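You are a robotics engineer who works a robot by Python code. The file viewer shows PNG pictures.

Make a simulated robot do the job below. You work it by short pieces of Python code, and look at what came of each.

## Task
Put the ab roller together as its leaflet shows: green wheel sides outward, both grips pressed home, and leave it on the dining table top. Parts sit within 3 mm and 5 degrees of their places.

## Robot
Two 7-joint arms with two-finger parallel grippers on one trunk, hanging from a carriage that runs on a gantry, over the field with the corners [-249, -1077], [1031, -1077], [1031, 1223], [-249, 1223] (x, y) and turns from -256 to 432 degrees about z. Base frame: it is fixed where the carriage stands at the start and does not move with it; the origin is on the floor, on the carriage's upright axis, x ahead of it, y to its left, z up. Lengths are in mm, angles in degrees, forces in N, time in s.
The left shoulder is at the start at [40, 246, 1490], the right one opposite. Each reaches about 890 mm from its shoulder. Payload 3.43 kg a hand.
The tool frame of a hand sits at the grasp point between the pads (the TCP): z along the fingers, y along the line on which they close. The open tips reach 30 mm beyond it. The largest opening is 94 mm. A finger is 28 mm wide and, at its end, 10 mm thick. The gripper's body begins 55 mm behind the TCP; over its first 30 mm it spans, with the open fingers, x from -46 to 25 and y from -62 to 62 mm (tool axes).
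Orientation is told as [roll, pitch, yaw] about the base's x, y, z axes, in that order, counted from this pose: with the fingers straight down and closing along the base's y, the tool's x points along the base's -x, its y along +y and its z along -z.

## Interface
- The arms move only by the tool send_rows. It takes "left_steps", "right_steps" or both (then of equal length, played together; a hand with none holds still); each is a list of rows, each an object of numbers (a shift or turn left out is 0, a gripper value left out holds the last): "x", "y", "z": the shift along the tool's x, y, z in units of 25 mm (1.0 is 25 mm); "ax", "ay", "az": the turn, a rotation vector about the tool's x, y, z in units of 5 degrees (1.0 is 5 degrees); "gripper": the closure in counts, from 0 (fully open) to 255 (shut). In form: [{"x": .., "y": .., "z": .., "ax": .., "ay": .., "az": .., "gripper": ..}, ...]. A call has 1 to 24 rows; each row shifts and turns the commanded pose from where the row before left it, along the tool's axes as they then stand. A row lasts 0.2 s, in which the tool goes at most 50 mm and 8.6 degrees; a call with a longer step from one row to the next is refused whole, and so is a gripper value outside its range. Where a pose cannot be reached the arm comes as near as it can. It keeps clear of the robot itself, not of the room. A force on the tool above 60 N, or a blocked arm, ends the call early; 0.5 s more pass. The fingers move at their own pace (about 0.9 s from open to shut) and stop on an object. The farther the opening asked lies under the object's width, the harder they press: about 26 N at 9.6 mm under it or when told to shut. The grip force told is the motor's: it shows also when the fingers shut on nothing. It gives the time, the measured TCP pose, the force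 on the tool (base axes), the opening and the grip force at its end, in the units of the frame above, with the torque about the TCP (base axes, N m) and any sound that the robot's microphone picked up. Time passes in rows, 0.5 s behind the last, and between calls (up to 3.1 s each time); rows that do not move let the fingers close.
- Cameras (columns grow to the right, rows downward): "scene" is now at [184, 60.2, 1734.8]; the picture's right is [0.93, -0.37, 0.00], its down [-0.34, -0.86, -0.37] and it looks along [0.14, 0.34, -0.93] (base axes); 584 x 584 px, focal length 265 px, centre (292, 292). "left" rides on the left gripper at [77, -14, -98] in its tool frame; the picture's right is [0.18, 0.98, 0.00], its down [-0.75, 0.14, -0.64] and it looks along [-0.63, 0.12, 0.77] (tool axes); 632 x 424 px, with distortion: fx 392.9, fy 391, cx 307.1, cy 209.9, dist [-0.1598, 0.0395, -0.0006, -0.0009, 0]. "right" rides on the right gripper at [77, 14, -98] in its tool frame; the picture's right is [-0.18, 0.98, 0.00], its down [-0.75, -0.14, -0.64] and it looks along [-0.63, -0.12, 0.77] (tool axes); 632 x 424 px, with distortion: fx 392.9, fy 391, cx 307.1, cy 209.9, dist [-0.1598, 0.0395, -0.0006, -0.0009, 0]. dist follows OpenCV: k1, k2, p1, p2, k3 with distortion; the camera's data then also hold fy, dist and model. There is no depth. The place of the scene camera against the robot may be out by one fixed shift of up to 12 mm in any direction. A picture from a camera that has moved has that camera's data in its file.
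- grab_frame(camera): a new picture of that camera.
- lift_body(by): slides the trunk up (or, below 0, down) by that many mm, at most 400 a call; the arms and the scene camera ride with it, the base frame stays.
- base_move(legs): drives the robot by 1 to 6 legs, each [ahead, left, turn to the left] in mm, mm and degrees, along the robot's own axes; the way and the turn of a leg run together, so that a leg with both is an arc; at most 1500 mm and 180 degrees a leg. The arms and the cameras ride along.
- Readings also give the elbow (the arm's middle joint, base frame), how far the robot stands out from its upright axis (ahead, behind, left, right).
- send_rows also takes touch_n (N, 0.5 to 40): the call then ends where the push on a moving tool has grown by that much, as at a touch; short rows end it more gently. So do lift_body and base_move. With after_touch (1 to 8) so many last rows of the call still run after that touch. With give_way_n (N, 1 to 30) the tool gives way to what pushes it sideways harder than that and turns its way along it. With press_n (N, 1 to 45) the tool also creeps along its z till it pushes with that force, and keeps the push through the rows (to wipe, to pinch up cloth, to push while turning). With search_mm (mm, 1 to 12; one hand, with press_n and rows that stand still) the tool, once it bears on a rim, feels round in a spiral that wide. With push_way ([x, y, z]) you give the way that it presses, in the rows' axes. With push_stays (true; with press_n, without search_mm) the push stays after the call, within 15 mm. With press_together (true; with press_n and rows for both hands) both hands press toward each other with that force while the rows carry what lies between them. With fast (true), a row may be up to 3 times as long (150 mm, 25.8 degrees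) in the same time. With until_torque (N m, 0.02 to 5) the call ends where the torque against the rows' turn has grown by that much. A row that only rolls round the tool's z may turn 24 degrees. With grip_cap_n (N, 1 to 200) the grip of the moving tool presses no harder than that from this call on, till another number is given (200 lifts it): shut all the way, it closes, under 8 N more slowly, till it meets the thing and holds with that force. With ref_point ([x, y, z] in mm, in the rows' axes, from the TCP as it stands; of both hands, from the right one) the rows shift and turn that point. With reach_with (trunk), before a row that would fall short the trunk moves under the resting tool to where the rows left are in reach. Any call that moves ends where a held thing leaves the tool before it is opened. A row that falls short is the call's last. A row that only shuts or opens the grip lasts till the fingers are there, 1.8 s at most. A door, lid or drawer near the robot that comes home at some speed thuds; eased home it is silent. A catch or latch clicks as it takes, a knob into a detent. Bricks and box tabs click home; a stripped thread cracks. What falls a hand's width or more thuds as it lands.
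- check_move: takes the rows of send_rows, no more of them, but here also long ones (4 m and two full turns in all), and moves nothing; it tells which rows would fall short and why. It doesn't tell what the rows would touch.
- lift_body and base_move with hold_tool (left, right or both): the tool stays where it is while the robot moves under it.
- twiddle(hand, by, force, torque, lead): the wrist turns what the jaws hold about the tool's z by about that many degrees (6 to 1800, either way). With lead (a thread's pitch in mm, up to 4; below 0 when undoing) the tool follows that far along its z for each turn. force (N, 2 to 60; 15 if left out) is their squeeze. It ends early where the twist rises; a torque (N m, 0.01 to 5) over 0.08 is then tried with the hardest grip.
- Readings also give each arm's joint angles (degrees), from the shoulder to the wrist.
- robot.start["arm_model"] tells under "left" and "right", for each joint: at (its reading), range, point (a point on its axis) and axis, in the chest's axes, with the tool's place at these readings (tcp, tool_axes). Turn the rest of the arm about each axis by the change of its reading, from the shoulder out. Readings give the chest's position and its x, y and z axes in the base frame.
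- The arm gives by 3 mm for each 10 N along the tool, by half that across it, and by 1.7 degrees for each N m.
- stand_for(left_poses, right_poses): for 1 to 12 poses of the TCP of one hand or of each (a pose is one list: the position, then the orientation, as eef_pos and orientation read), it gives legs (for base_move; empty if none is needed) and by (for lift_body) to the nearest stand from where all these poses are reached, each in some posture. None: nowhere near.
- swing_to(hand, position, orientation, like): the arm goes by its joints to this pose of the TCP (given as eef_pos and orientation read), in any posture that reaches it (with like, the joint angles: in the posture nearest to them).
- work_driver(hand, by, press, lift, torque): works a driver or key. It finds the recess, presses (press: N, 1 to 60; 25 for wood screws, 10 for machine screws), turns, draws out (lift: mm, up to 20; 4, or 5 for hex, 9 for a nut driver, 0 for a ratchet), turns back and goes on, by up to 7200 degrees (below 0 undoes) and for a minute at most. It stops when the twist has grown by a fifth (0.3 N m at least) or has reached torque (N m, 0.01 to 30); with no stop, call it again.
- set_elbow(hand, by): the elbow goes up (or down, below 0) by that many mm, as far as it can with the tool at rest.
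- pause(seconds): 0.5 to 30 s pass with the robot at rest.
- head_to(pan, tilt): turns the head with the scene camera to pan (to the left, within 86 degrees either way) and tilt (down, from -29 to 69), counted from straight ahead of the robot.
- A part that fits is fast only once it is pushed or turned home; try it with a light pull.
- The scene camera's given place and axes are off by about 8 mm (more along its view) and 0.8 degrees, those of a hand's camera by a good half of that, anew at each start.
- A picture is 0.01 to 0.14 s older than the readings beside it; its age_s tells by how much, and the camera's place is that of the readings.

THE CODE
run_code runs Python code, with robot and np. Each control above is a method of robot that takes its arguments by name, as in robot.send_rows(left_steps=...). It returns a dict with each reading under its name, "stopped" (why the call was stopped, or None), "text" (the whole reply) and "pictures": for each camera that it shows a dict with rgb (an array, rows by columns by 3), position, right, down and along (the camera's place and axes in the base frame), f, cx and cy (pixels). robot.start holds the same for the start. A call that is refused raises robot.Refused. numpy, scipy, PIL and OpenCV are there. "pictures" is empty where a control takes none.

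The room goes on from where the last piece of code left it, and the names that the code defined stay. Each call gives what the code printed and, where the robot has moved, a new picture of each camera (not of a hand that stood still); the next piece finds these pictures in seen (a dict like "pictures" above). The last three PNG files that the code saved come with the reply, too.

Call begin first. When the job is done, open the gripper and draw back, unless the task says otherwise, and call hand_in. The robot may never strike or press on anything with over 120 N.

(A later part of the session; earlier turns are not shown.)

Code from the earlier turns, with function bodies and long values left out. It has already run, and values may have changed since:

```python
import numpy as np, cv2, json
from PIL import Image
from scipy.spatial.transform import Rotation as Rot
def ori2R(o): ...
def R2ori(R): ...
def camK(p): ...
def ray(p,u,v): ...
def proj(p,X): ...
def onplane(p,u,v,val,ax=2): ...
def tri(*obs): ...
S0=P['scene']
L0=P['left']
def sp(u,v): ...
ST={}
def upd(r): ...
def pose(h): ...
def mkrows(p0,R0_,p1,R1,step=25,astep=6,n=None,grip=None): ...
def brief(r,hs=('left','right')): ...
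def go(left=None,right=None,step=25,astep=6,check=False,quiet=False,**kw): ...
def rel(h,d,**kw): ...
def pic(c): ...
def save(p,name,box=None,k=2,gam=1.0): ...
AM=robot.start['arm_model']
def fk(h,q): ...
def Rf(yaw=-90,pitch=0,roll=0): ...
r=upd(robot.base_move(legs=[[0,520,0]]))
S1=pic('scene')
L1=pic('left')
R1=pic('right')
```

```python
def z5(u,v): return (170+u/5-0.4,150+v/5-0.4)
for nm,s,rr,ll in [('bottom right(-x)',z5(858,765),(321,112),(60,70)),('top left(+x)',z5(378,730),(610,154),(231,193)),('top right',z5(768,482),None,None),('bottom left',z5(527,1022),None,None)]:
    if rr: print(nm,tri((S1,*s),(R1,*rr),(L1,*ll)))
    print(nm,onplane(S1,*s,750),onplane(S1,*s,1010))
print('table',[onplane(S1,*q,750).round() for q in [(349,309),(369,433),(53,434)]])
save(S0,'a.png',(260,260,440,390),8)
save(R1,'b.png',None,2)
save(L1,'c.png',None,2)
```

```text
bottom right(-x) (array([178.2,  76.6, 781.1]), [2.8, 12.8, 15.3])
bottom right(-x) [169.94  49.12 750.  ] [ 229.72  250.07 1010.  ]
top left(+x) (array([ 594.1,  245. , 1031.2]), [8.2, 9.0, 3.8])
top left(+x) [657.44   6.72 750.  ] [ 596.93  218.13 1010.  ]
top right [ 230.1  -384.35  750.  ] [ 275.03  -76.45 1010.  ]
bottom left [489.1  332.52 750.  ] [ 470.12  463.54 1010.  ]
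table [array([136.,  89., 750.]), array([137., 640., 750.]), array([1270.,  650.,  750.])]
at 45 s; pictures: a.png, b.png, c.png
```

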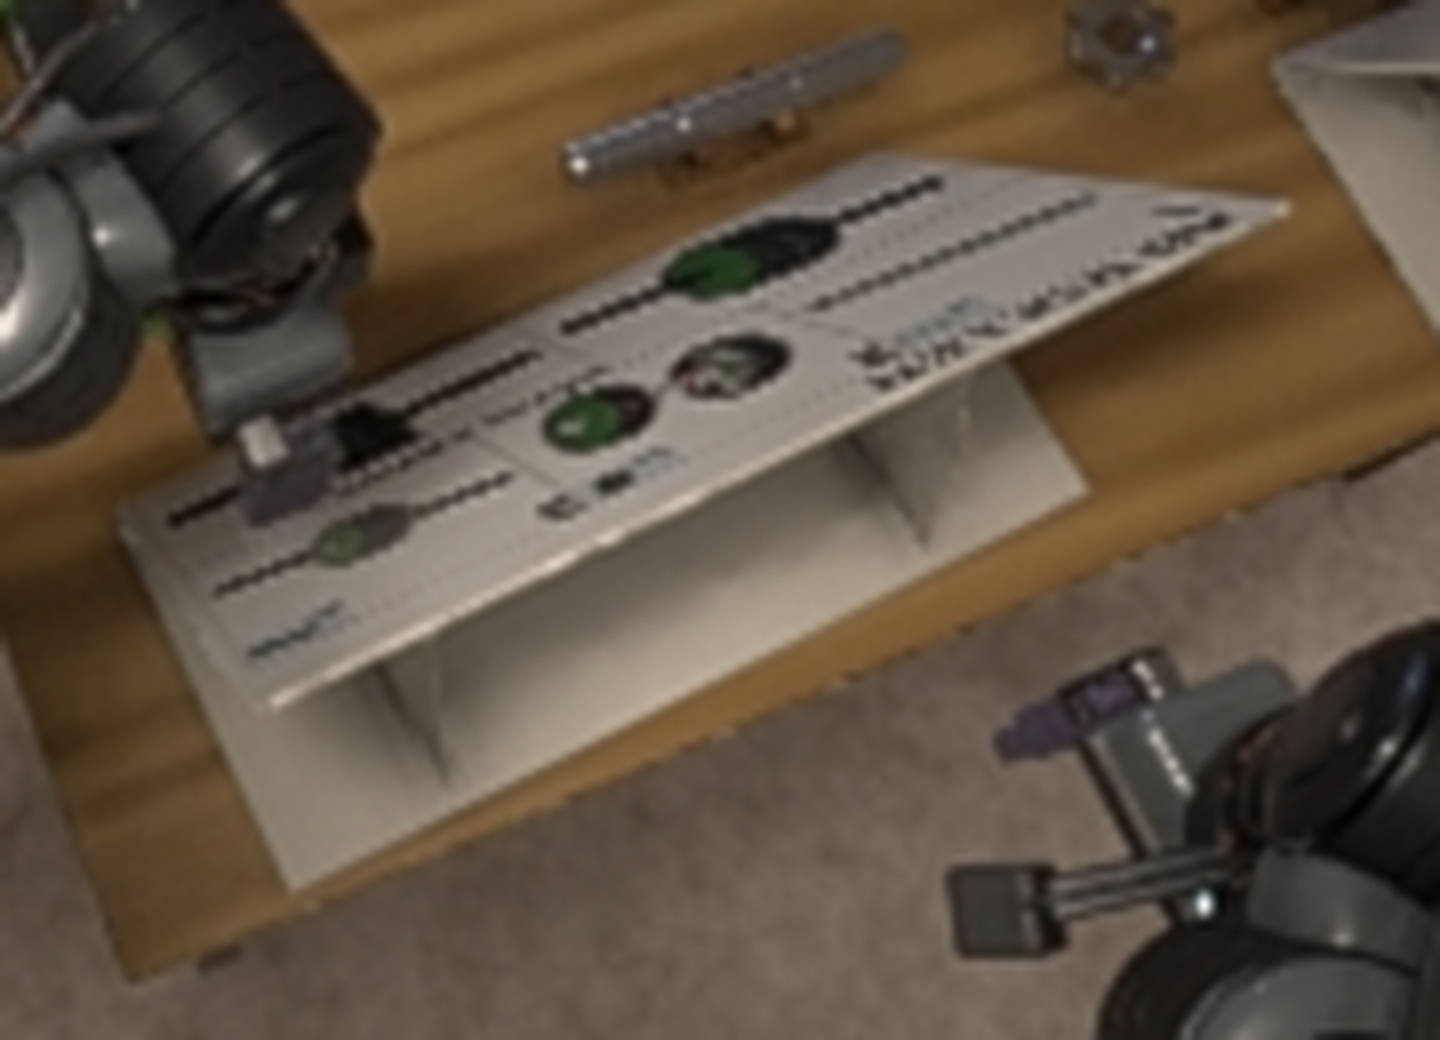

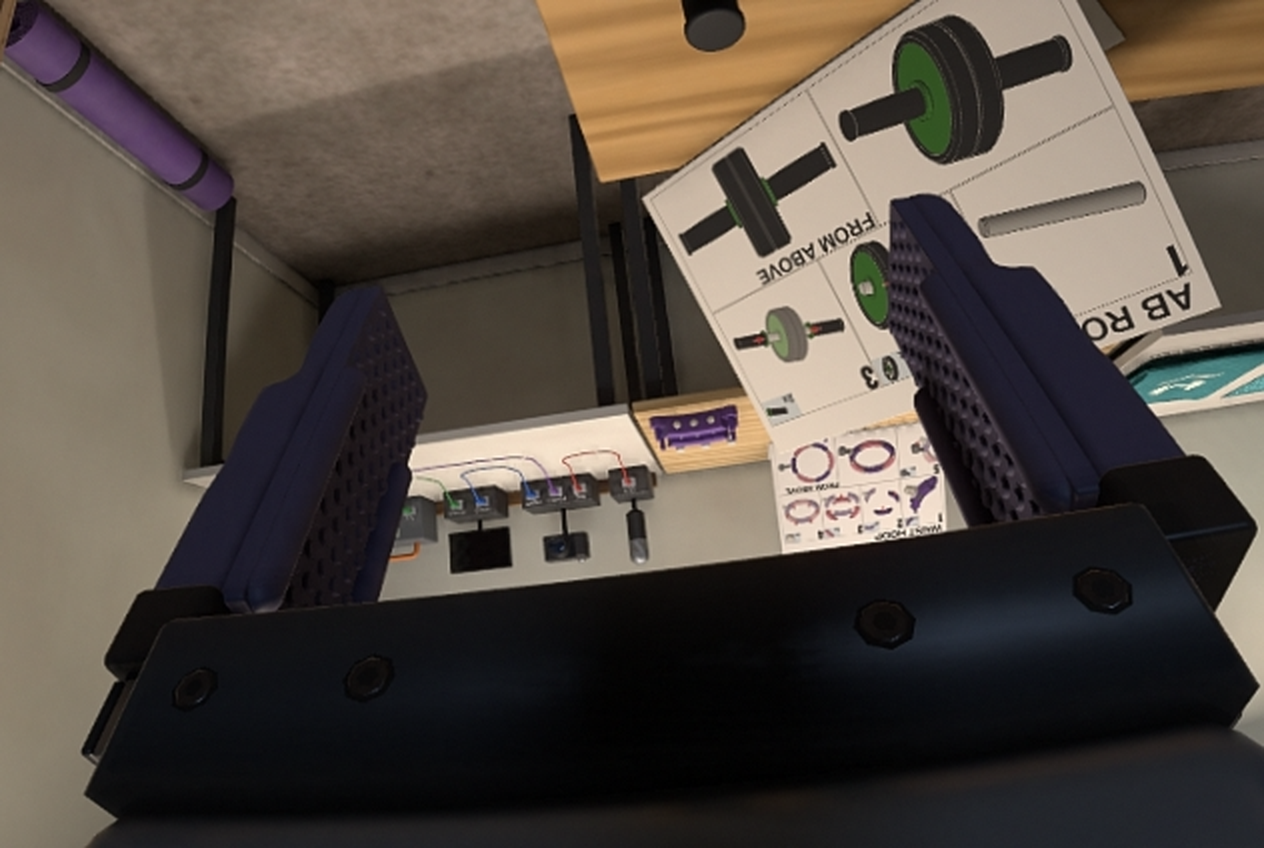

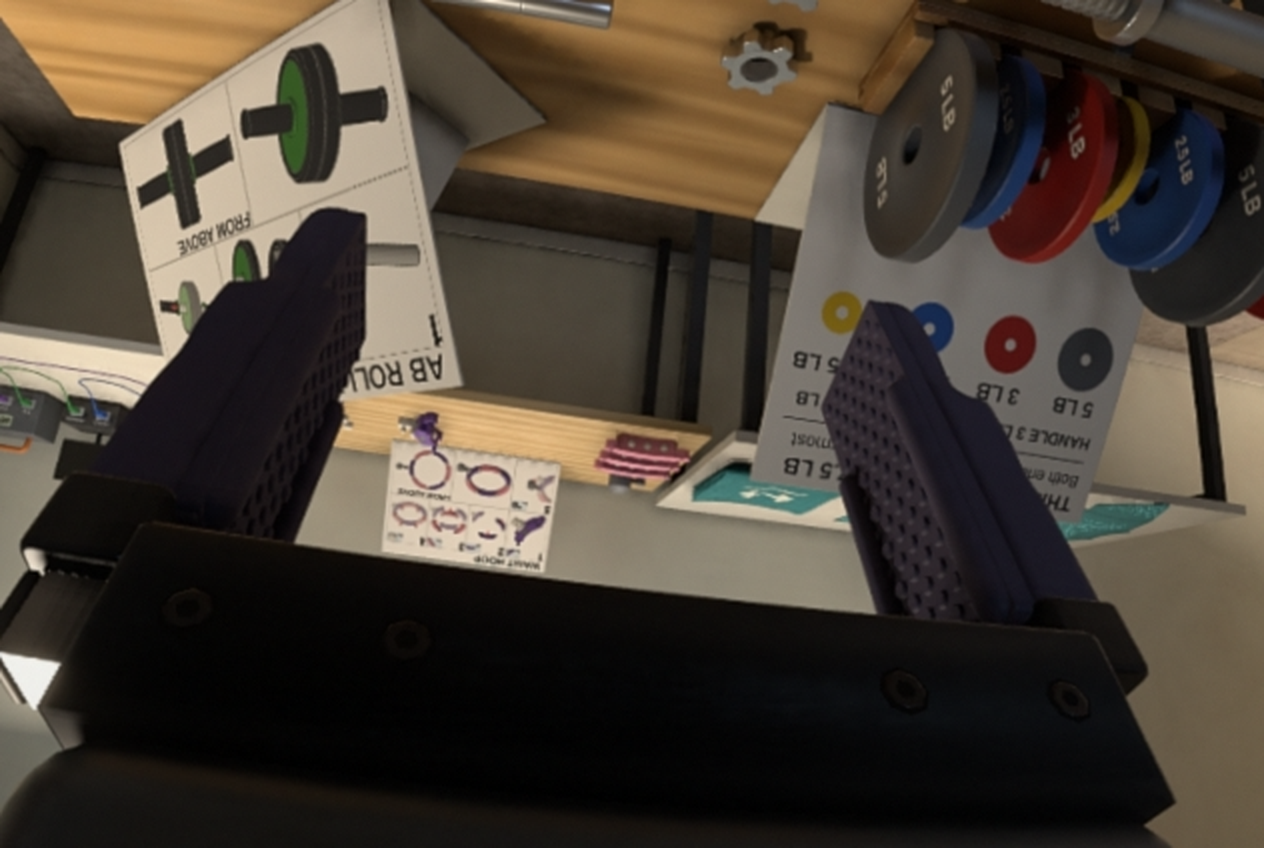

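```python
r=upd(robot.base_move(legs=[[200,150,0]]));print(r['stopped'],r['chest position'])
robot.head_to(pan=-10,tilt=55)
S2=pic('scene');R2=pic('right');L2=pic('left')
r=upd(robot.base_move(legs=[[0,-450,0]]));print(r['stopped'],r['chest position'])
robot.head_to(pan=25,tilt=55)
S3=pic('scene');R3=pic('right');L3=pic('left')
save(S2,'a.png',(160,180,440,460),5)
save(S3,'b.png',(160,180,440,460),5)
save(R2,'c.png',None,2)
print(S1['position'],S2['position'],S3['position'])
```

```text
None [562.9, 912.5, 1534.7]
None [106.0, 909.7, 1533.9]
[ 412.2  863.5 1803.7] [ 551.   669.1 1796.1] [ 143.6  672.6 1796.1]
at 53 s; pictures: scene, right, left, a.png, b.png, c.png
```

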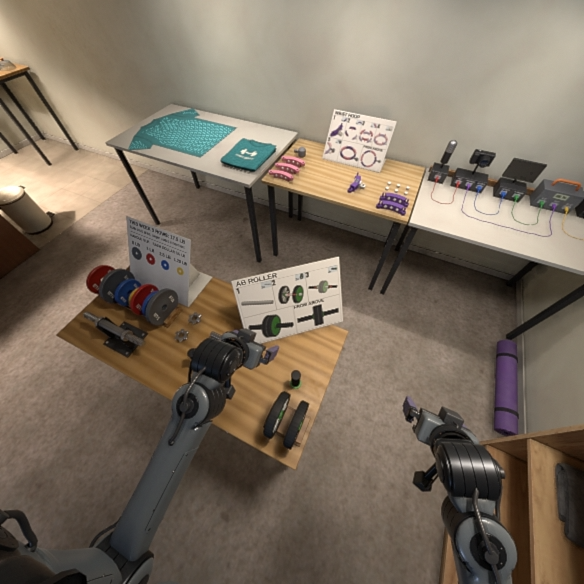

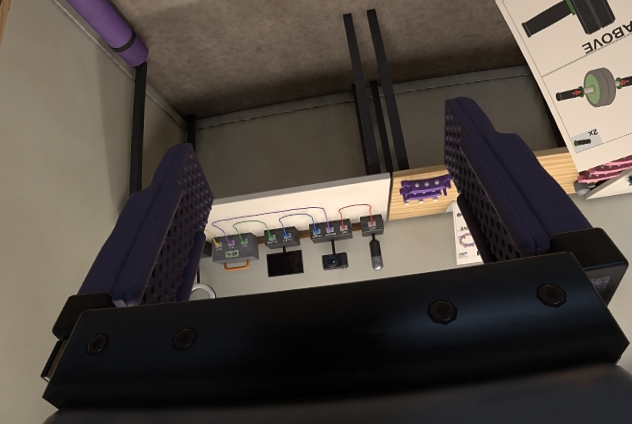

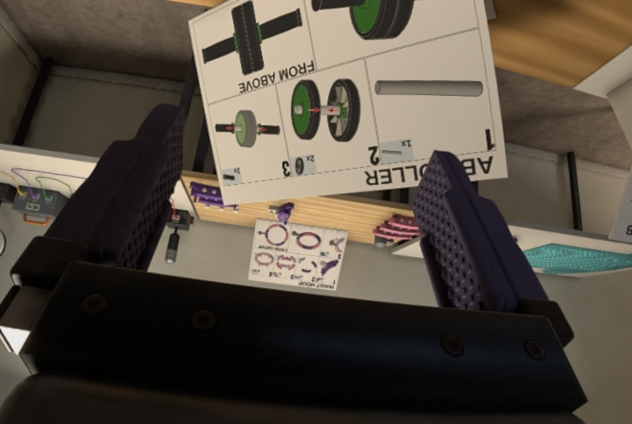

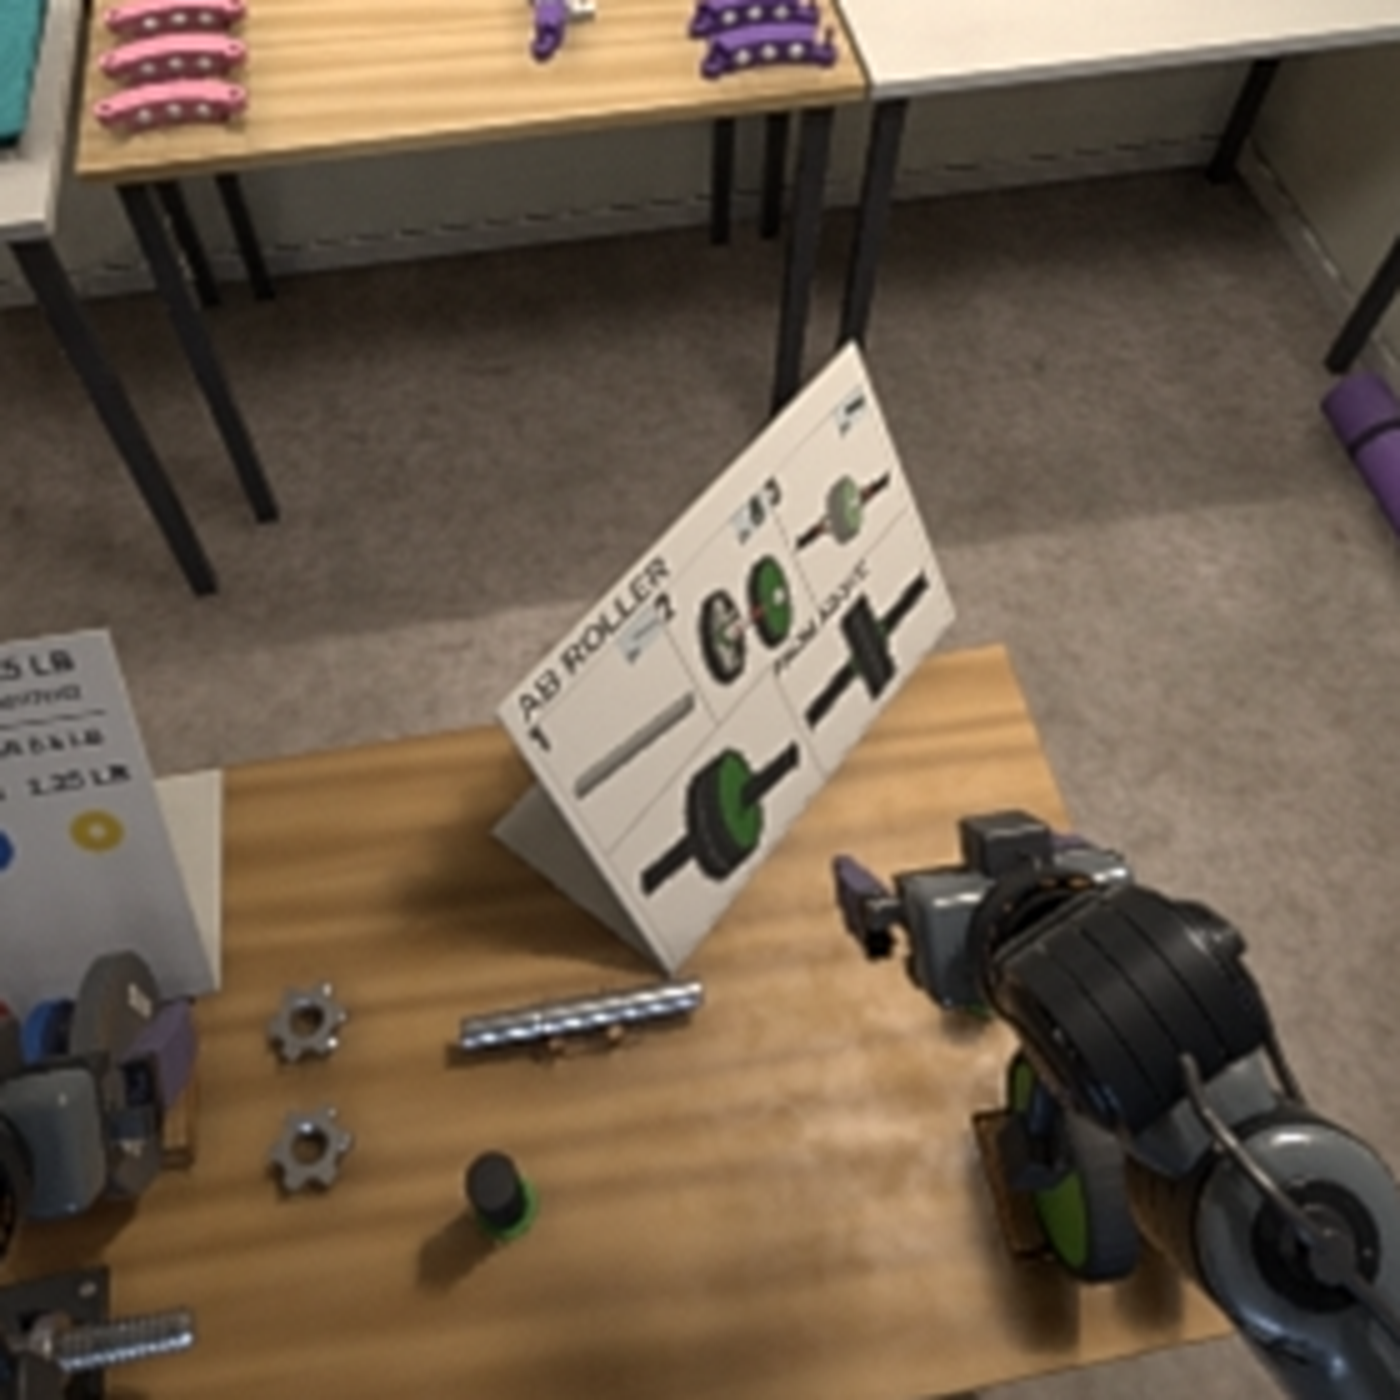

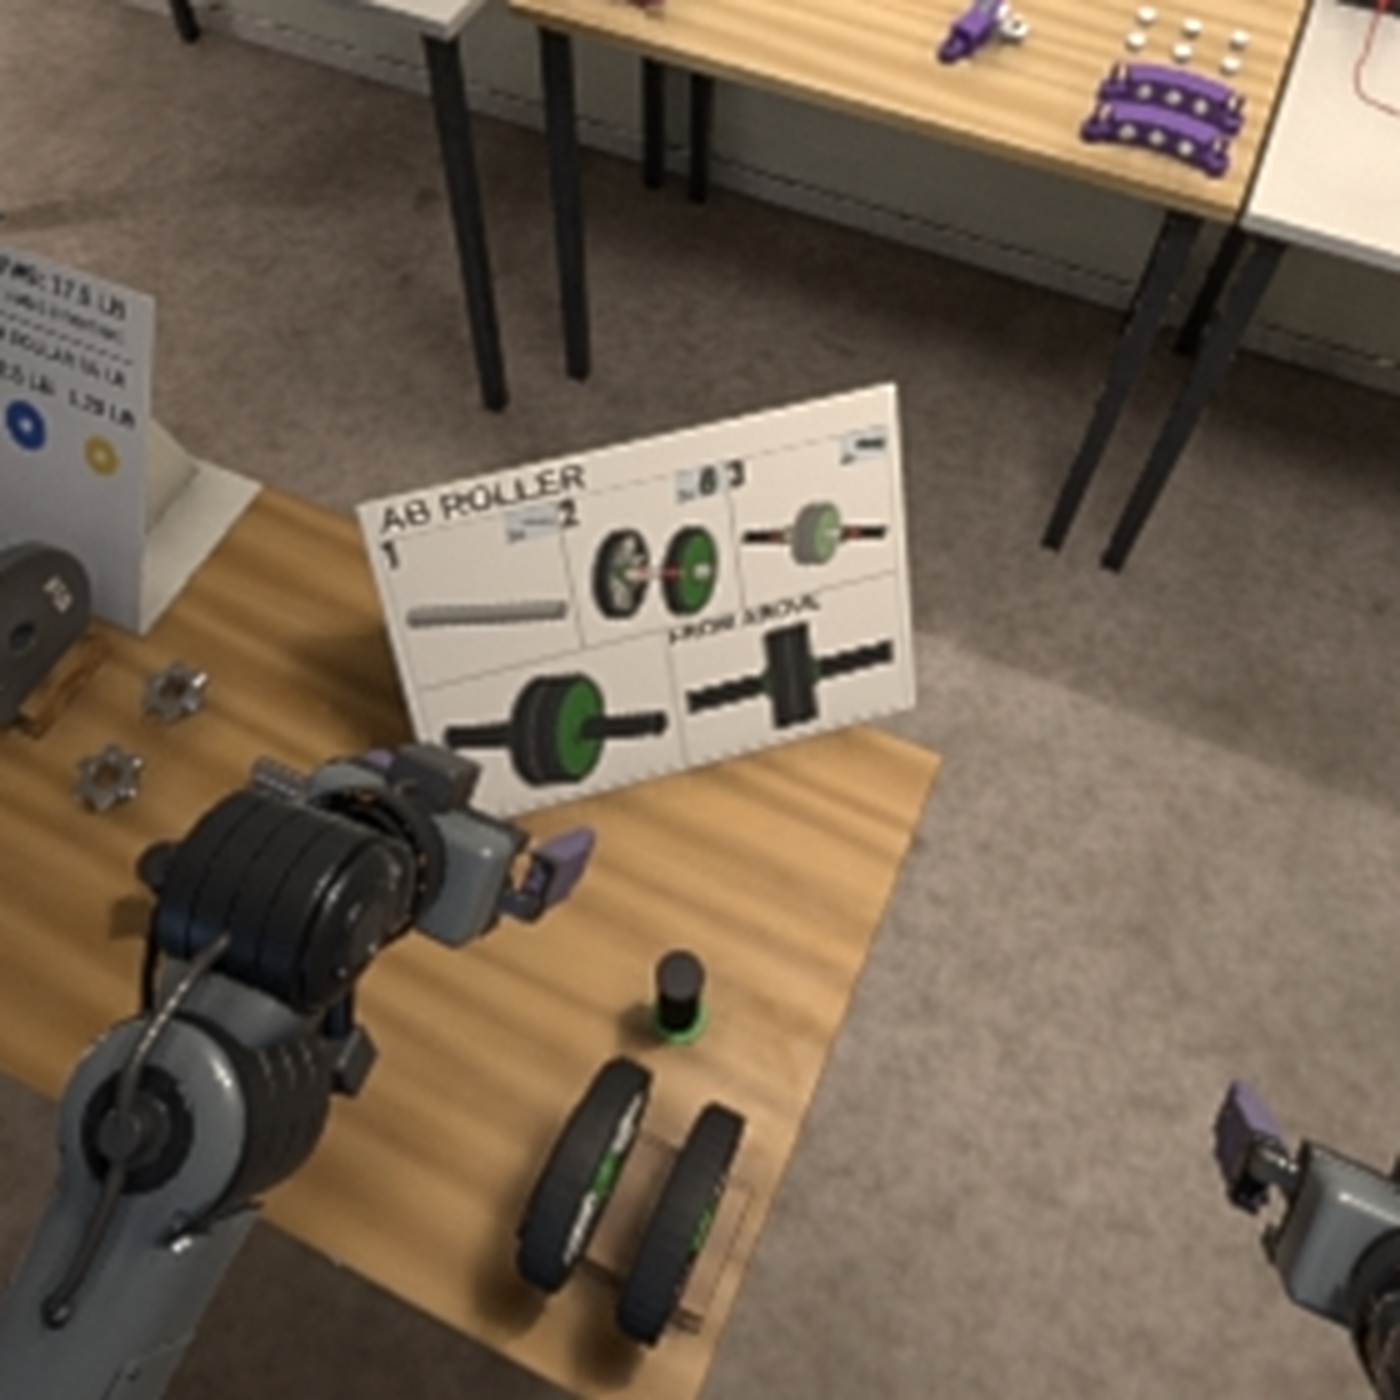

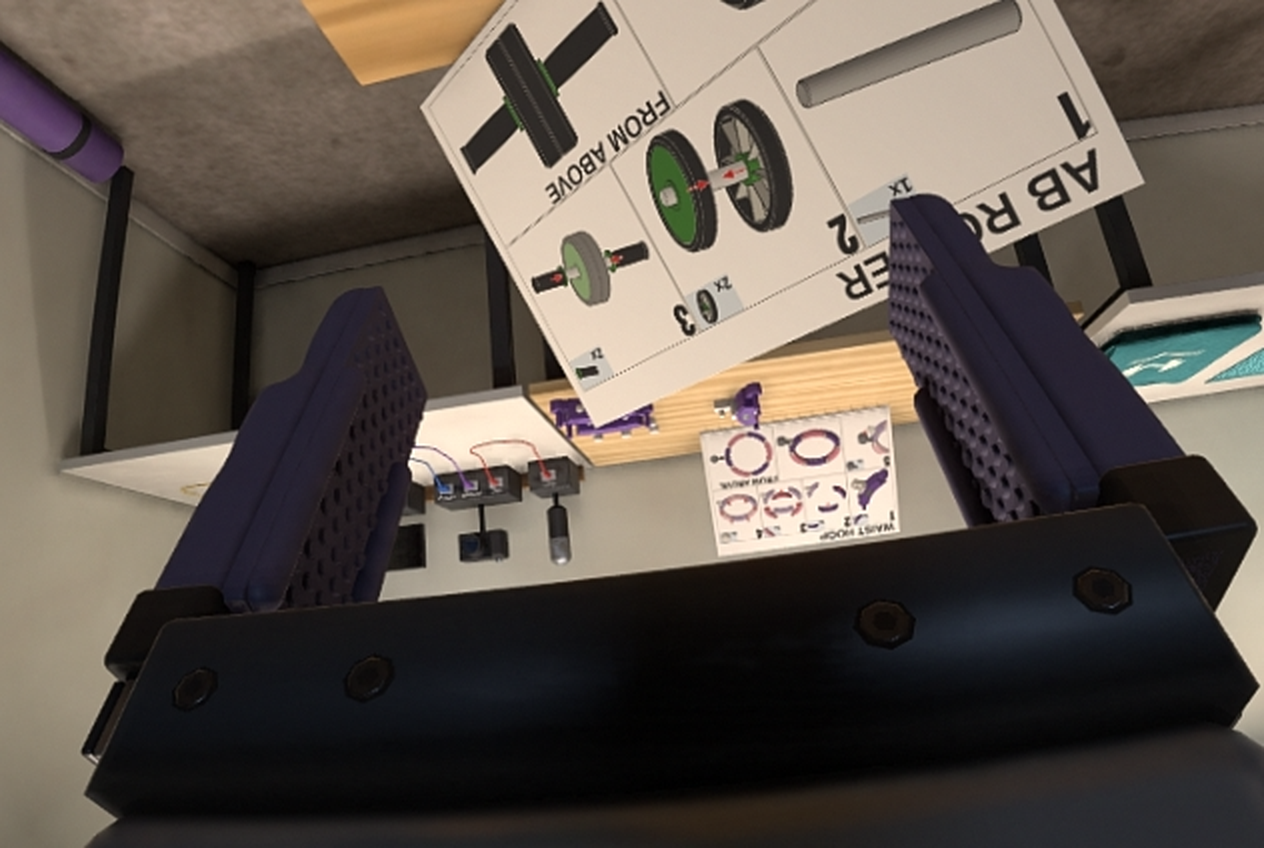

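```python
from scipy.optimize import least_squares
def zz(u,v,x0,y0,k): return (x0+(u+.5)/k-.5,y0+(v+.5)/k-.5)
a5=lambda u,v: zz(u,v,160,180,5)
h2=lambda u,v: zz(u,v,0,0,2)
OBS={
'TL':[('scene',S1,z5(378,730)),('scene',S2,a5(497,712)),('scene',S3,a5(357,505)),('right',R1,h2(1221,306)),('right',R2,h2(1144,183)),('left',L1,h2(463,386)),('left',L3,(508,177))],
'TR':[('scene',S1,z5(768,482)),('scene',S2,a5(853,340)),('scene',S3,a5(895,383)),('right',R2,h2(595,426)),('left',L3,(224,205))],
'BR':[('scene',S1,z5(858,765)),('scene',S2,a5(957,615)),('scene',S3,a5(915,706)),('right',R1,h2(641,197)),('right',R2,h2(420,106)),('left',L1,h2(119,143)),('left',L3,(188,21))],
'BL':[('scene',S1,z5(527,1022)),('scene',S2,a5(672,975))],
'backL':[('scene',S1,z5(391,882)),('scene',S2,a5(492,832)),('left',L1,h2(546,121)),('right',R1,h2(1124,41))],
'tabFar':[('scene',S0,sp(266,890)),('scene',S1,z5(895,795)),('scene',S2,a5(1003,645)),('scene',S3,a5(941,758)),('right',R1,h2(600,181)),('right',R2,h2(361,83)),('left',L1,h2(74,115))],
'tabNear':[('scene',S0,sp(80,378)),('scene',S1,(369,432.5)),('scene',S3,(296.5,466.5))],
'tabNearL':[('scene',S0,sp(985,68)),('scene',S1,(53,434)),('scene',S3,(57,334))],
'sign':[('scene',S0,sp(838,432)),('scene',S1,z5(127,975)),('scene',S2,a5(217,992)),('scene',S3,a5(142,633)),('left',L1,h2(829,103))],
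'signback':[('scene',S0,sp(942,597)),('scene',S1,z5(170,799)),('scene',S2,a5(221,771)),('scene',S3,a5(261,485)),('left',L1,h2(755,218))],
'signtop':[('scene',S0,sp(1128,445)),('scene',S1,z5(75,623)),('scene',S2,a5(106,629)),('scene',S3,a5(153,296)),('left',L1,h2(750,479))],
'g1top':[('scene',S1,z5(821,1032)),('scene',S3,a5(680,976)),('right',R1,h2(716,29)),('left',L0,h2(962,172))],
'g2top':[('scene',S0,sp(596,295)),('scene',S1,z5(308,1143)),('scene',S2,a5(492,1178))],
}
CAL={c:np.zeros(6) for c in('scene','left','right')}
def corr(p,c,cal=None):
    v=(CAL if cal is None else cal)[c]; K,D,R,t=camK(p)
    R2_=R@Rot.from_rotvec(np.radians(v[:3])).as_matrix(); q=dict(p)
    q['position']=t+R@v[3:];q['right'],q['down'],q['along']=R2_.T; return q
names=list(OBS)
X0=np.array([tri(*[(p,*uv) for c,p,uv in OBS[n]])[0] for n in names])
def res(x):
    cal={'scene':x[:6],'left':x[6:12],'right':x[12:18]};X=x[18:].reshape(-1,3);o=[]
    for n,Xi in zip(names,X):
        for c,p,uv in OBS[n]: o+=list((proj(corr(p,c,cal),Xi)[0]-uv)/0.8)
    o+=list(x[:3]/.8)+list(x[3:6]/10)+list(x[6:9]/.5)+list(x[9:12]/4)+list(x[12:15]/.5)+list(x[15:18]/4)
    return np.array(o)
s=least_squares(res,np.r_[np.zeros(18),X0.ravel()],loss='soft_l1')
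print(s.x[:18].reshape(3,6),np.sqrt(np.mean(s.fun**2)))
PT=dict(zip(names,s.x[18:].reshape(-1,3)))
for n,a in zip(names,X0): print(n,a,PT[n])
CAL={'scene':s.x[:6],'left':s.x[6:12],'right':s.x[12:18]}
a8=lambda u,v: zz(u,v,260,260,8)
S0c=corr(S0,'scene')
zt=PT['tabFar'][2];ztop=(PT['TL'][2]+PT['TR'][2])/2
ORG={'BR':onplane(S0c,*a8(118,512),zt+3),'BL':onplane(S0c,*a8(873,152),zt+3),'TR':onplane(S0c,*a8(270,706),ztop),'TL':onplane(S0c,*a8(1292,207),ztop),'backL':onplane(S0c,*a8(1088,491),zt+2),'backR':onplane(S0c,*a8(294,890),zt+2)}
print(ORG)
```

```text
[[-0.71  0.22  0.13 -5.95  0.44 -2.29]
 [ 0.28  0.39 -0.14 -1.37 -1.39  0.99]
 [ 0.19 -0.19 -0.21 -0.92  2.64  3.7 ]] 0.3659061558008262
TL [ 594.9  243.7 1028.8] [ 593.57  251.35 1026.11]
TR [ 278.1  -49.7 1025.7] [ 279.18  -31.84 1025.56]
BR [176.9  69.2 764. ] [179.35  83.11 767.19]
BL [488.  352.5 787. ] [492.04 361.93 771.14]
backL [620.3 208.6 765.8] [620.16 218.3  764.3 ]
tabFar [147.  116.5 770.8] [143.17 116.78 760.7 ]
tabNear [147.7 646.5 804.1] [142.41 656.86 766.47]
tabNearL [1231.4  656.3  799. ] [1263.83  662.87  759.26]
sign [834.3 312.7 784.5] [842.55 312.57 762.92]
signback [834.9 126.7 785.1] [841.96 123.6  763.33]
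signtop [ 835.9  153.9 1056.4] [ 842.18  152.88 1042.36]
g1top [258.8 409.  873.5] [258.   416.19 868.86]
g2top [628.4 497.1 894.6] [637.39 500.47 862.42]
{'BR': array([210.89, 313.72, 763.7 ]), 'BL': array([627.75, 345.64, 763.7 ]), 'TR': array([ 225.68,  164.95, 1025.83]), 'TL': array([ 637.77,  192.8 , 1025.83]), 'backL': array([640.29, 152.22, 762.7 ]), 'backR': array([222.91, 124.67, 762.7 ])}
at 53 s; pictures: none, as the robot has not moved
```

```python
def rotz(a): return Rot.from_euler('z',a,degrees=True).as_matrix()
def unit(v): v=np.array(v,float); return v/np.linalg.norm(v)
def Rzx(z,x):
    z=unit(z);x=np.array(x,float);x=unit(x-z*(x@z));return np.array([x,np.cross(z,x),z]).T
def chest():
    return np.array(ST['chest position'],float),np.array(ST['chest axes'],float).T
def ik(h,p,R,q0=None,ch=None,w=0.02):
    c,Rc=chest() if ch is None else ch
    pl=Rc.T@(np.array(p,float)-c);Rl=Rc.T@R
    rg=np.array(AM[h]['range'],float);q0=np.array(ST[h+'_joint angles'] if q0 is None else q0,float)
    def f(q):
        pp,RR,_=fk(h,q);return np.r_[(pp-pl),np.degrees(Rot.from_matrix(RR.T@Rl).as_rotvec())*4,(q-q0)*w]
    s=least_squares(f,np.clip(q0,rg[:,0]+3,rg[:,1]-3),bounds=(rg[:,0]+2,rg[:,1]-2),max_nfev=60)
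    _,_,pts=fk(h,s.x)
    return s.x.round(0),round(float(np.linalg.norm(s.fun[:6])),1),(pts@Rc.T+c)
def board(yaw):
    w=rotz(yaw)@[1,0,0];f=rotz(yaw)@[0,1,0]
    return w,unit(f*0.5+np.array([0,0,-0.866])),unit(f*.866+np.array([0,0,.5]))
topc=(PT['TL']+PT['TR'])/2; topo=np.array([431,179,1026.])
for h in('left','right'):
  for base,hd in [((-100,100),20),((-100,250),0),((-100,350),-20),((-100,450),-45),((100,750),-60),((200,780),-90),((600,780),-90)]:
    for sgn in (1,-1):
        out=[]
        for yaw,tc in((42,topc),(4.3,topo)):
            w,d,n=board(yaw)
            q,e,pts=ik(h,tc+d*22,Rzx(d,sgn*w),ch=(np.array([*base,1534.]),rotz(hd)))
            out.append((q,e,pts[3].round()))
        if max(o[1] for o in out)<3: print(h,base,hd,sgn,*out[0],*out[1])
```

```text
right (-100, 100) 20 1 [  26.  -13.   14.   61.   48. -102.  105.] 0.0 [ 162.    7. 1250.] [ 34.  22. -43.  66. -61. -24. -69.] 0.0 [ 246. -150. 1280.]
right (-100, 100) 20 -1 [  24.  -17.   30.   67.  -16. -102.  -25.] 0.0 [ 141.   13. 1243.] [ 17. -21.  26.  73. -31. -82.  26.] 0.0 [  96.   25. 1234.]
right (-100, 250) 0 1 [  36.  -12.   11.   44.   34. -100.  105.] 0.0 [ 159.   71. 1283.] [ 42.  13. -44.  48. -70. -22. -88.] 0.1 [ 183.  -49. 1302.]
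right (-100, 250) 0 -1 [  33.  -12.   23.   47.  -20. -101.  -30.] 0.0 [ 148.   61. 1271.] [ 23. -21.  24.  64. -26. -88.   8.] 0.0 [  90.  113. 1249.]
at 53 s; pictures: none, as the robot has not moved
```

```python
cands=[]
for h in('right','left'):
  for base in [(-100,100),(-100,-50),(-60,-150),(50,-250),(200,-300),(-100,250)]:
    for hd in (0,20,40,60,80):
      for sgn in (-1,):
        out=[]
        for yaw,tc in((42,topc),(4.3,topo)):
            w,d,n=board(yaw)
            q,e,pts=ik(h,tc+d*22,Rzx(d,sgn*w),q0=[10,15,0,90,0,-70,0],ch=(np.array([*base,1534.]),rotz(hd)))
            out.append((q,e,pts[3].round()))
        if max(o[1] for o in out)<3:
            rg=np.array(AM[h]['range']);m=min(min((o[0]-rg[:,0]).min(),(rg[:,1]-o[0]).min()) for o in out)
            cands.append((m,h,base,hd,out[0][0],out[1][0]))
for c in sorted(cands,key=lambda c:-c[0])[:14]: print(*c)
```

```text
16.0 left (200, -300) 60 [ 31.  -4. -62.  61.   7. -99.  30.] [ 31.   7. -61.  69.   2. -81.  -2.]
12.0 left (-100, -50) 0 [  38.   -4.  -32.   39.   18. -103.   47.] [ 28.  12. -40.  65.   8. -98.  25.]
10.0 left (50, -250) 40 [ 38. -13. -50.  38.  12. -95.  34.] [ 34.   3. -55.  58.   5. -84.   6.]
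9.0 left (200, -300) 40 [  19.   14.  -47.   82.    5. -106.   37.] [ 17.  25. -47.  88.   0. -87.   7.]
8.0 left (50, -250) 20 [  24.   10.  -38.   69.   11. -107.   39.] [ 19.  22. -38.  81.   3. -92.  13.]
8.0 left (200, -300) 0 [ -24.   27.   -5.  110.   16. -107.   37.] [-36.  32.   3. 113.  11. -84.   9.]
6.0 left (-60, -150) 0 [  26.   10.  -29.   62.   17. -109.   43.] [ 17.  22. -30.  78.   6. -97.  20.]
6.0 left (-60, -150) 20 [ 49. -17. -36.  15.   5. -89.  49.] [ 35.   3. -48.  53.   7. -89.  15.]
6.0 left (200, -300) 20 [   0.   25.  -28.   98.    9. -109.   39.] [ -7.  36. -24. 103.   3. -88.  11.]
3.0 left (50, -250) 0 [   4.   22.  -18.   88.   15. -112.   40.] [ -6.  31. -13.  97.   6. -93.  14.]
2.0 right (-100, 100) 0 [ 40. -20.  13.  32. -12. -88. -24.] [ 29. -21.   3.  45. -31. -71.  33.]
2.0 right (-100, 100) 20 [  23.  -16.   29.   67.  -10. -102.  -29.] [ 17. -21.  26.  73. -31. -82.  26.]
2.0 right (-100, 100) 40 [  16.  -15.   48.   86.   -2. -108.  -41.] [  8.   2.  29.  81. -82. -62.  88.]
2.0 right (-100, 100) 60 [  14.  -13.   71.   97.    6. -113.  -55.] [ 33. -21. 102.  99. -61. -97.  20.]
at 53 s; pictures: none, as the robot has not moved
```

```python
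def bgrasp(yaw,tc,tilt=20,depth=15):
    w,d,n=board(yaw);z=d*np.cos(np.radians(tilt))+w*np.sin(np.radians(tilt))
    return tc+d*depth,Rzx(z,-w)
cands=[]
for h in('right','left'):
  for base in [(-100,100),(-100,0),(-100,-100),(-100,200),(-30,-150)]:
    for hd in (-20,0,20,40):
        out=[]
        for yaw,tc in((42,topc),(4.3,topo)):
            q,e,pts=ik(h,*bgrasp(yaw,tc),q0=[10,25,0,90,0,-70,0],ch=(np.array([*base,1534.]),rotz(hd)),w=0.05)
            out.append((q,e,pts[3].round()))
        if max(o[1] for o in out)<3:
            rg=np.array(AM[h]['range']);m=min(min((o[0]-rg[:,0]).min(),(rg[:,1]-o[0]).min()) for o in out)
            cands.append((m,h,base,hd,out[0][0],out[1][0]))
for c in sorted(cands,key=lambda c:-c[0])[:16]: print(*c)
```

```text
17.0 left (-30, -150) 20 [ 35.   0. -62.  57.  19. -98.  48.] [ 26.  18. -59.  78.  20. -79.  14.]
14.0 left (-100, 0) 0 [  38.   -5.  -54.   44.   22. -101.   56.] [ 28.  18. -60.  76.  18. -90.  32.]
13.0 left (-100, -100) 0 [  33.    9.  -50.   58.   21. -102.   52.] [ 21.  26. -48.  81.  19. -84.  22.]
9.0 left (-100, 200) -20 [ 44. -14. -42.  25.  19. -99.  71.] [  29.   13.  -59.   72.   16. -101.   50.]
8.0 left (-30, -150) 0 [  21.   21.  -48.   80.   16. -107.   57.] [ 10.  37. -44.  95.  20. -84.  24.]
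6.0 right (-100, 200) 40 [-14.  33.  22.  88. -78. -19.  65.] [-13.  -2.  36. 103. -59. -51.  66.]
6.0 left (-100, -100) -20 [  13.   27.  -31.   81.   21. -109.   56.] [ -4.  39. -25.  97.  21. -86.  27.]
6.0 left (-30, -150) -20 [  -2.   33.  -26.   96.   21. -109.   58.] [-21.  43. -18. 107.  26. -82.  26.]
4.0 right (-100, 0) 40 [  7.  12.  15.  80. -76. -45.  63.] [  1. -19.  18.  93.  -8. -59.  26.]
4.0 left (-100, 100) -20 [  31.    6.  -46.   57.   23. -111.   65.] [  21.   26.  -52.   86.   14. -100.   48.]
3.0 left (-100, 0) -20 [  22.   18.  -40.   73.   21. -112.   62.] [ 10.  35. -42.  94.  17. -94.  41.]
2.0 right (-100, 100) 0 [ 27. -21.  22.  52. -41. -80.  -6.] [ 12. -21.  -7.  68. -15. -58.  23.]
2.0 right (-100, 100) 20 [ 19.   7.  10.  66. -82. -51.  52.] [  3. -21.  13.  87. -16. -63.  20.]
2.0 right (-100, 100) 40 [ -4.  26.  14.  87. -76. -29.  69.] [ -3. -21.  35. 101. -33. -62.  33.]
2.0 right (-100, 0) 0 [ 34. -21.   6.  36. -37. -65.   5.] [ 23. -21. -25.  50. -13. -47.  42.]
2.0 right (-100, 0) 20 [ 20. -21.  30.  68. -43. -79.   3.] [  9. -21.  -0.  75.  -2. -56.  22.]
at 53 s; pictures: none, as the robot has not moved
```

```python
cands=[]
for h in('right','left'):
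  for base in [(200,-300),(350,-300),(500,-300),(650,-300)]:
    for hd in (45,70,95,120):
      for tilt in (0,20):
        out=[]
        for yaw,tc in((42,topc),(4.3,topo)):
            q,e,pts=ik(h,*bgrasp(yaw,tc,tilt),q0=[10,20,0,90,0,-50,0],ch=(np.array([*base,1534.]),rotz(hd)),w=0.05)
            out.append((q,e,pts[3].round()))
        if max(o[1] for o in out)<3:
            rg=np.array(AM[h]['range']);m=min(min((o[0]-rg[:,0]).min(),(rg[:,1]-o[0]).min()) for o in out)
            cands.append((m,h,base,hd,tilt,out[0][0],out[1][0]))
for c in sorted(cands,key=lambda c:-c[0])[:16]: print(*c)
```

```text
38.0 left (500, -300) 95 20 [ 19.  21. -75.  97.  35. -70. -15.] [ 11.  15. -38.  89. -24. -49. -30.]
37.0 left (650, -300) 95 20 [ -4.  30. -39. 107.  12. -59. -22.] [  8.  28. -24.  91. -41. -38. -25.]
30.0 left (650, -300) 95 0 [ 15.  32. -57. 101.  -2. -85.   6.] [ 10.  27. -37.  95. -18. -61. -30.]
29.0 left (650, -300) 120 0 [ 28.  10. -70.  83.  -1. -78.  -8.] [ 27.   6. -53.  73. -19. -56. -42.]
28.0 left (650, -300) 70 0 [-13.  48. -35. 116.   5. -85.  16.] [-21.  43. -13. 111. -14. -59. -17.]
27.0 left (350, -300) 70 20 [ 31.  23. -86.  96.  14. -88.  34.] [  7.  21. -43.  96.   1. -57. -23.]
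27.0 left (650, -300) 120 20 [ 13.  13. -52.  90.   0. -57. -27.] [ 26.   4. -36.  66. -43. -40. -42.]
26.0 left (650, -300) 70 20 [-34.  33. -16. 118.  25. -54. -21.] [-27.  44.  -1. 108. -27. -31. -12.]
24.0 left (350, -300) 95 20 [ 30.   1. -89.  79.  23. -77.   8.] [ 19.   1. -55.  76.  -7. -53. -31.]
22.0 left (350, -300) 45 20 [ 19.  44. -74. 111.   3. -93.  59.] [-17.  34. -25. 111.  11. -57. -16.]
22.0 left (500, -300) 95 0 [ 26.  14. -72.  89.  -4. -93.  18.] [ 23.  16. -60.  88.  -6. -69. -24.]
21.0 left (500, -300) 45 20 [-38.   7. -14. 120.  59. -48. -49.] [-45.  32.   4. 118.  -4. -41. -16.]
21.0 left (500, -300) 70 20 [-15.  14. -38. 109.  63. -55. -56.] [-11.  33. -21. 107. -16. -48. -18.]
20.0 left (200, -300) 45 20 [ 27.  21. -71.  89.  12. -95.  44.] [  9.  25. -44.  94.  16. -64. -13.]
19.0 left (200, -300) 70 20 [ 33.  -4. -82.  66.  20. -84.  24.] [ 23.   3. -56.  73.   8. -58. -21.]
18.0 left (500, -300) 45 0 [-20.  45. -32. 119.   5. -97.  37.] [-30.  49. -20. 118.  10. -70.  -4.]
at 53 s; pictures: none, as the robot has not moved
```

```python
def cpic(c): return corr(pic(c),c)
S1c=corr(S1,'scene')
print('other tables edge',[onplane(S1c,*q,760).round() for q in [(204,212),(346,212),(497,212),(196,219)]])
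def basepose():
    c,Rc=chest(); return c[:2],np.degrees(np.arctan2(Rc[1,0],Rc[0,0]))
def drive(x=None,y=None,hd=None,**kw):
    (p,h0)=basepose(); 
    if x is not None:
        d=rotz(-h0)[:2,:2]@(np.array([x,y])-p)
        r=upd(robot.base_move(legs=[[float(d[0]),float(d[1]),0]],**kw))
        if r['stopped']: print('STOP',r['stopped']); return r
    if hd is not None:
        r=upd(robot.base_move(legs=[[0,0,float((hd-basepose()[1]+180)%360-180)]],**kw))
        if r['stopped']: print('STOP',r['stopped'])
    print('base',basepose(),r['left_eef_pos'],r['right_eef_pos']); return r
drive(-100,900); drive(-100,0,0); drive(-100,-300)
robot.head_to(pan=20,tilt=62)
```

```text
other tables edge [array([1014., -684.,  760.]), array([  54., -688.,  760.]), array([-970., -692.,  760.]), array([1050., -605.,  760.])]
base (array([-98.9, 899.8]), np.float64(-89.50726844342323)) [145.6, 468.5, 1158.8] [-295.5, 451.7, 1159.4]
base (array([-90.6, -15.6]), np.float64(-0.9224745902791714)) [347.5, 218.7, 1158.8] [351.9, -222.3, 1158.9]
base (array([ -99.7, -300.5]), np.float64(-1.1058923979726374)) [337.9, -68.5, 1159.8] [342.9, -509.7, 1159.1]
at 67 s; pictures: scene, right, left
```

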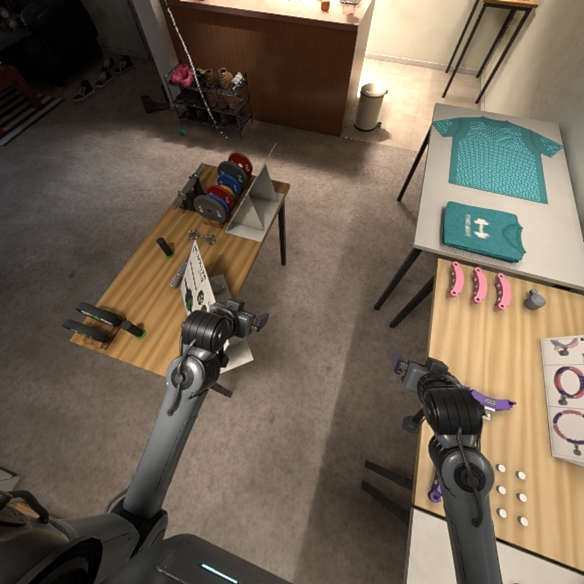

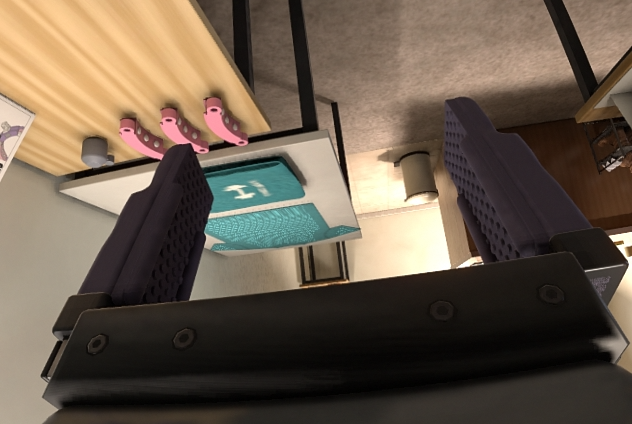

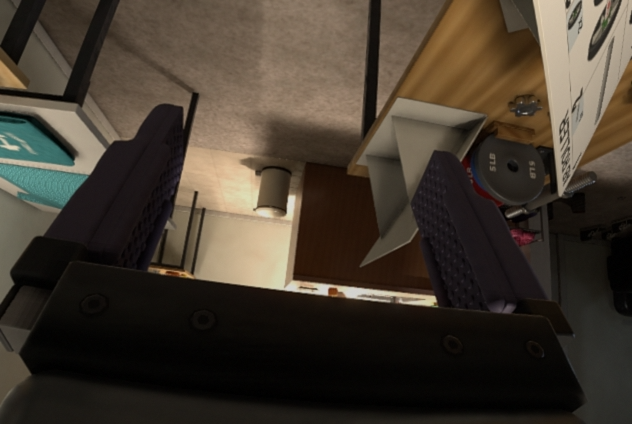

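```python
drive(-100,-350); drive(600,-350,95); drive(590,-300)
robot.head_to(pan=15,tilt=62)
print(ST['left_elbow'],ST['right_elbow'])
```

```text
base (array([ -99.2, -350. ]), np.float64(-1.1001637975351548)) [338.8, -117.1, 1157.7] [343.0, -558.4, 1158.7]
base (array([ 598.2, -345.4]), np.float64(94.35871613025702)) [323.0, 67.8, 1159.1] [763.2, 112.3, 1158.5]
base (array([ 589.1, -300.4]), np.float64(94.39299287057429)) [314.6, 111.9, 1158.5] [755.3, 158.7, 1159.3]
[348.3, -336.7, 1199.1] [924.0, -253.8, 1205.6]
at 78 s; pictures: scene, right, left
```

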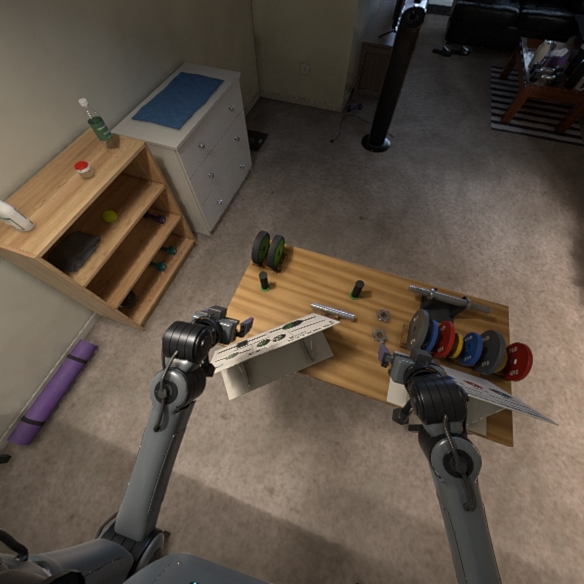

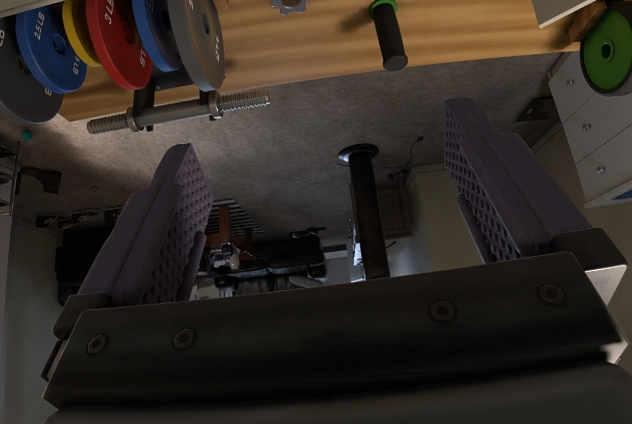

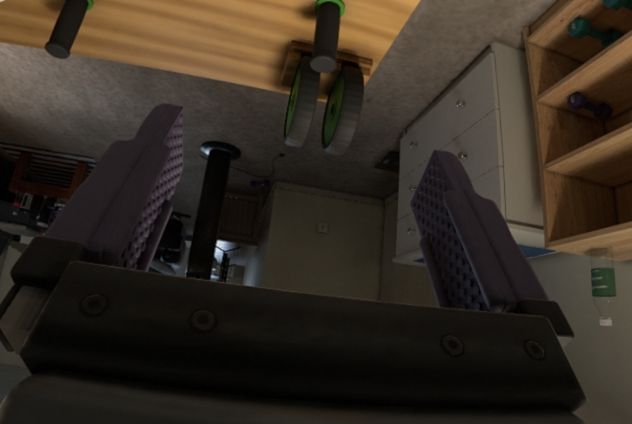

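```python
pg,Rg=bgrasp(42,topc,15,18)
print(pg,R2ori(Rg))
p1=pg-Rg[:,2]*120
print(p1,ik('left',p1,Rg)[:2],ik('left',pg,Rg)[:2])
r=go(left=(p1,Rg),check=True)
if 'every row' in r['text']: go(left=(p1,Rg))
```

```text
[ 430.35  116.45 1010.25] [ 30.87 -12.95  34.37]
[ 446.05   52.59 1110.63] (array([ 18.,  39., -63., 126., -18., -89.,  30.]), 0.0) (array([  7.,  26., -58., 102.,  32., -69., -26.]), 0.0)
every row is in reach
left [446.0, 54.9, 1110.6] [31.0, -13.1, 34.2] F [0.1, -0.1, -0.7] T [-0.01, -0.03, -0.02] gap 93.8 0.1 q [22.1, 40.5, -71.6, 125.7, -2.2, -88.9, 20.2]
at 81 s; pictures: scene, left
```

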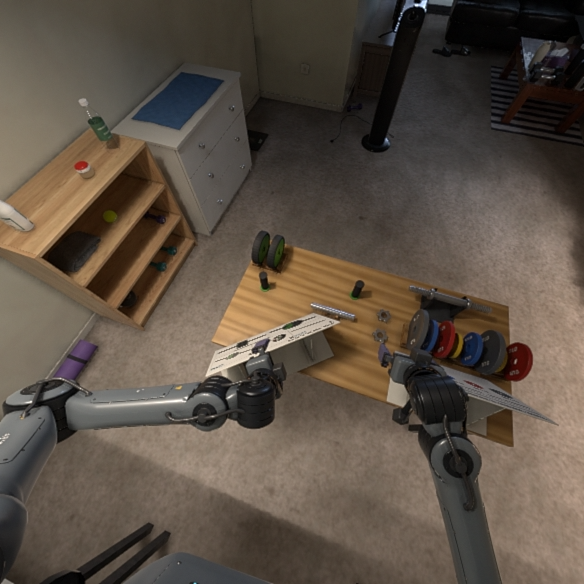

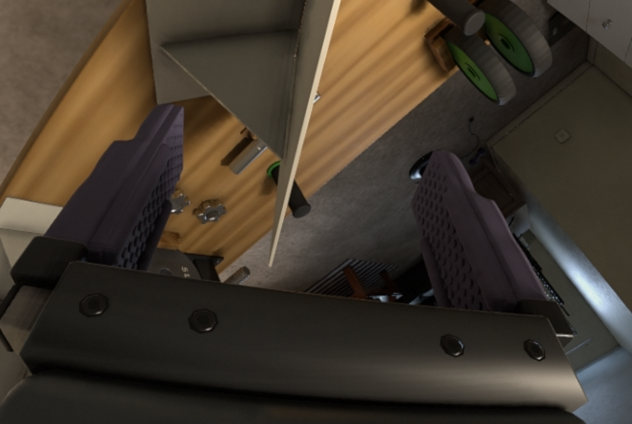

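```python
def draw(p,name,polys=(),pts=(),k=2,box=None,gam=0.8):
    im=p['rgb']; im=(255*(im/255.)**gam).astype(np.uint8)
    x0,y0=(box[0],box[1]) if box else (0,0)
    if box: im=im[box[1]:box[3],box[0]:box[2]]
    im=np.array(Image.fromarray(im).resize((int(im.shape[1]*k),int(im.shape[0]*k)),Image.LANCZOS))
    K,D,R,t=camK(p)
    for P_ in polys:
        P_=np.array(P_,float); Xc=(P_-t)@R; ok=(Xc[:,2]>5)&(np.linalg.norm(Xc[:,:2],axis=1)<1.6*Xc[:,2])
        uv=((proj(p,P_)-[x0,y0]+.5)*k-.5)
        for i in range(len(uv)-1):
            if ok[i] and ok[i+1]: cv2.line(im,tuple(int(a*16) for a in uv[i]),tuple(int(a*16) for a in uv[i+1]),(255,0,255),1,cv2.LINE_AA,4)
    for X in pts:
        uv=((proj(p,X)[0]-[x0,y0]+.5)*k-.5); cv2.drawMarker(im,(int(uv[0]),int(uv[1])),(255,255,0),cv2.MARKER_CROSS,10,1)
    Image.fromarray(im).save(name)
def seg(a,b,n=30): return np.linspace(np.array(a,float),np.array(b,float),n)
go(left=(pg-Rg[:,2]*55,Rg),step=12)
L=cpic('left')
draw(L,'a.png',[seg(PT['TL'],PT['TR']),seg(PT['TL'],PT['BL'])])
```

```text
left [439.3, 86.3, 1057.1] [30.8, -13.0, 34.1] F [-0.4, 0.5, -1.2] T [-0.03, 0.02, 0.02] gap 93.8 0.0 q [23.9, 38.8, -73.5, 114.5, -1.9, -79.6, 21.0]
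at 82 s; pictures: scene, left, a.png
```

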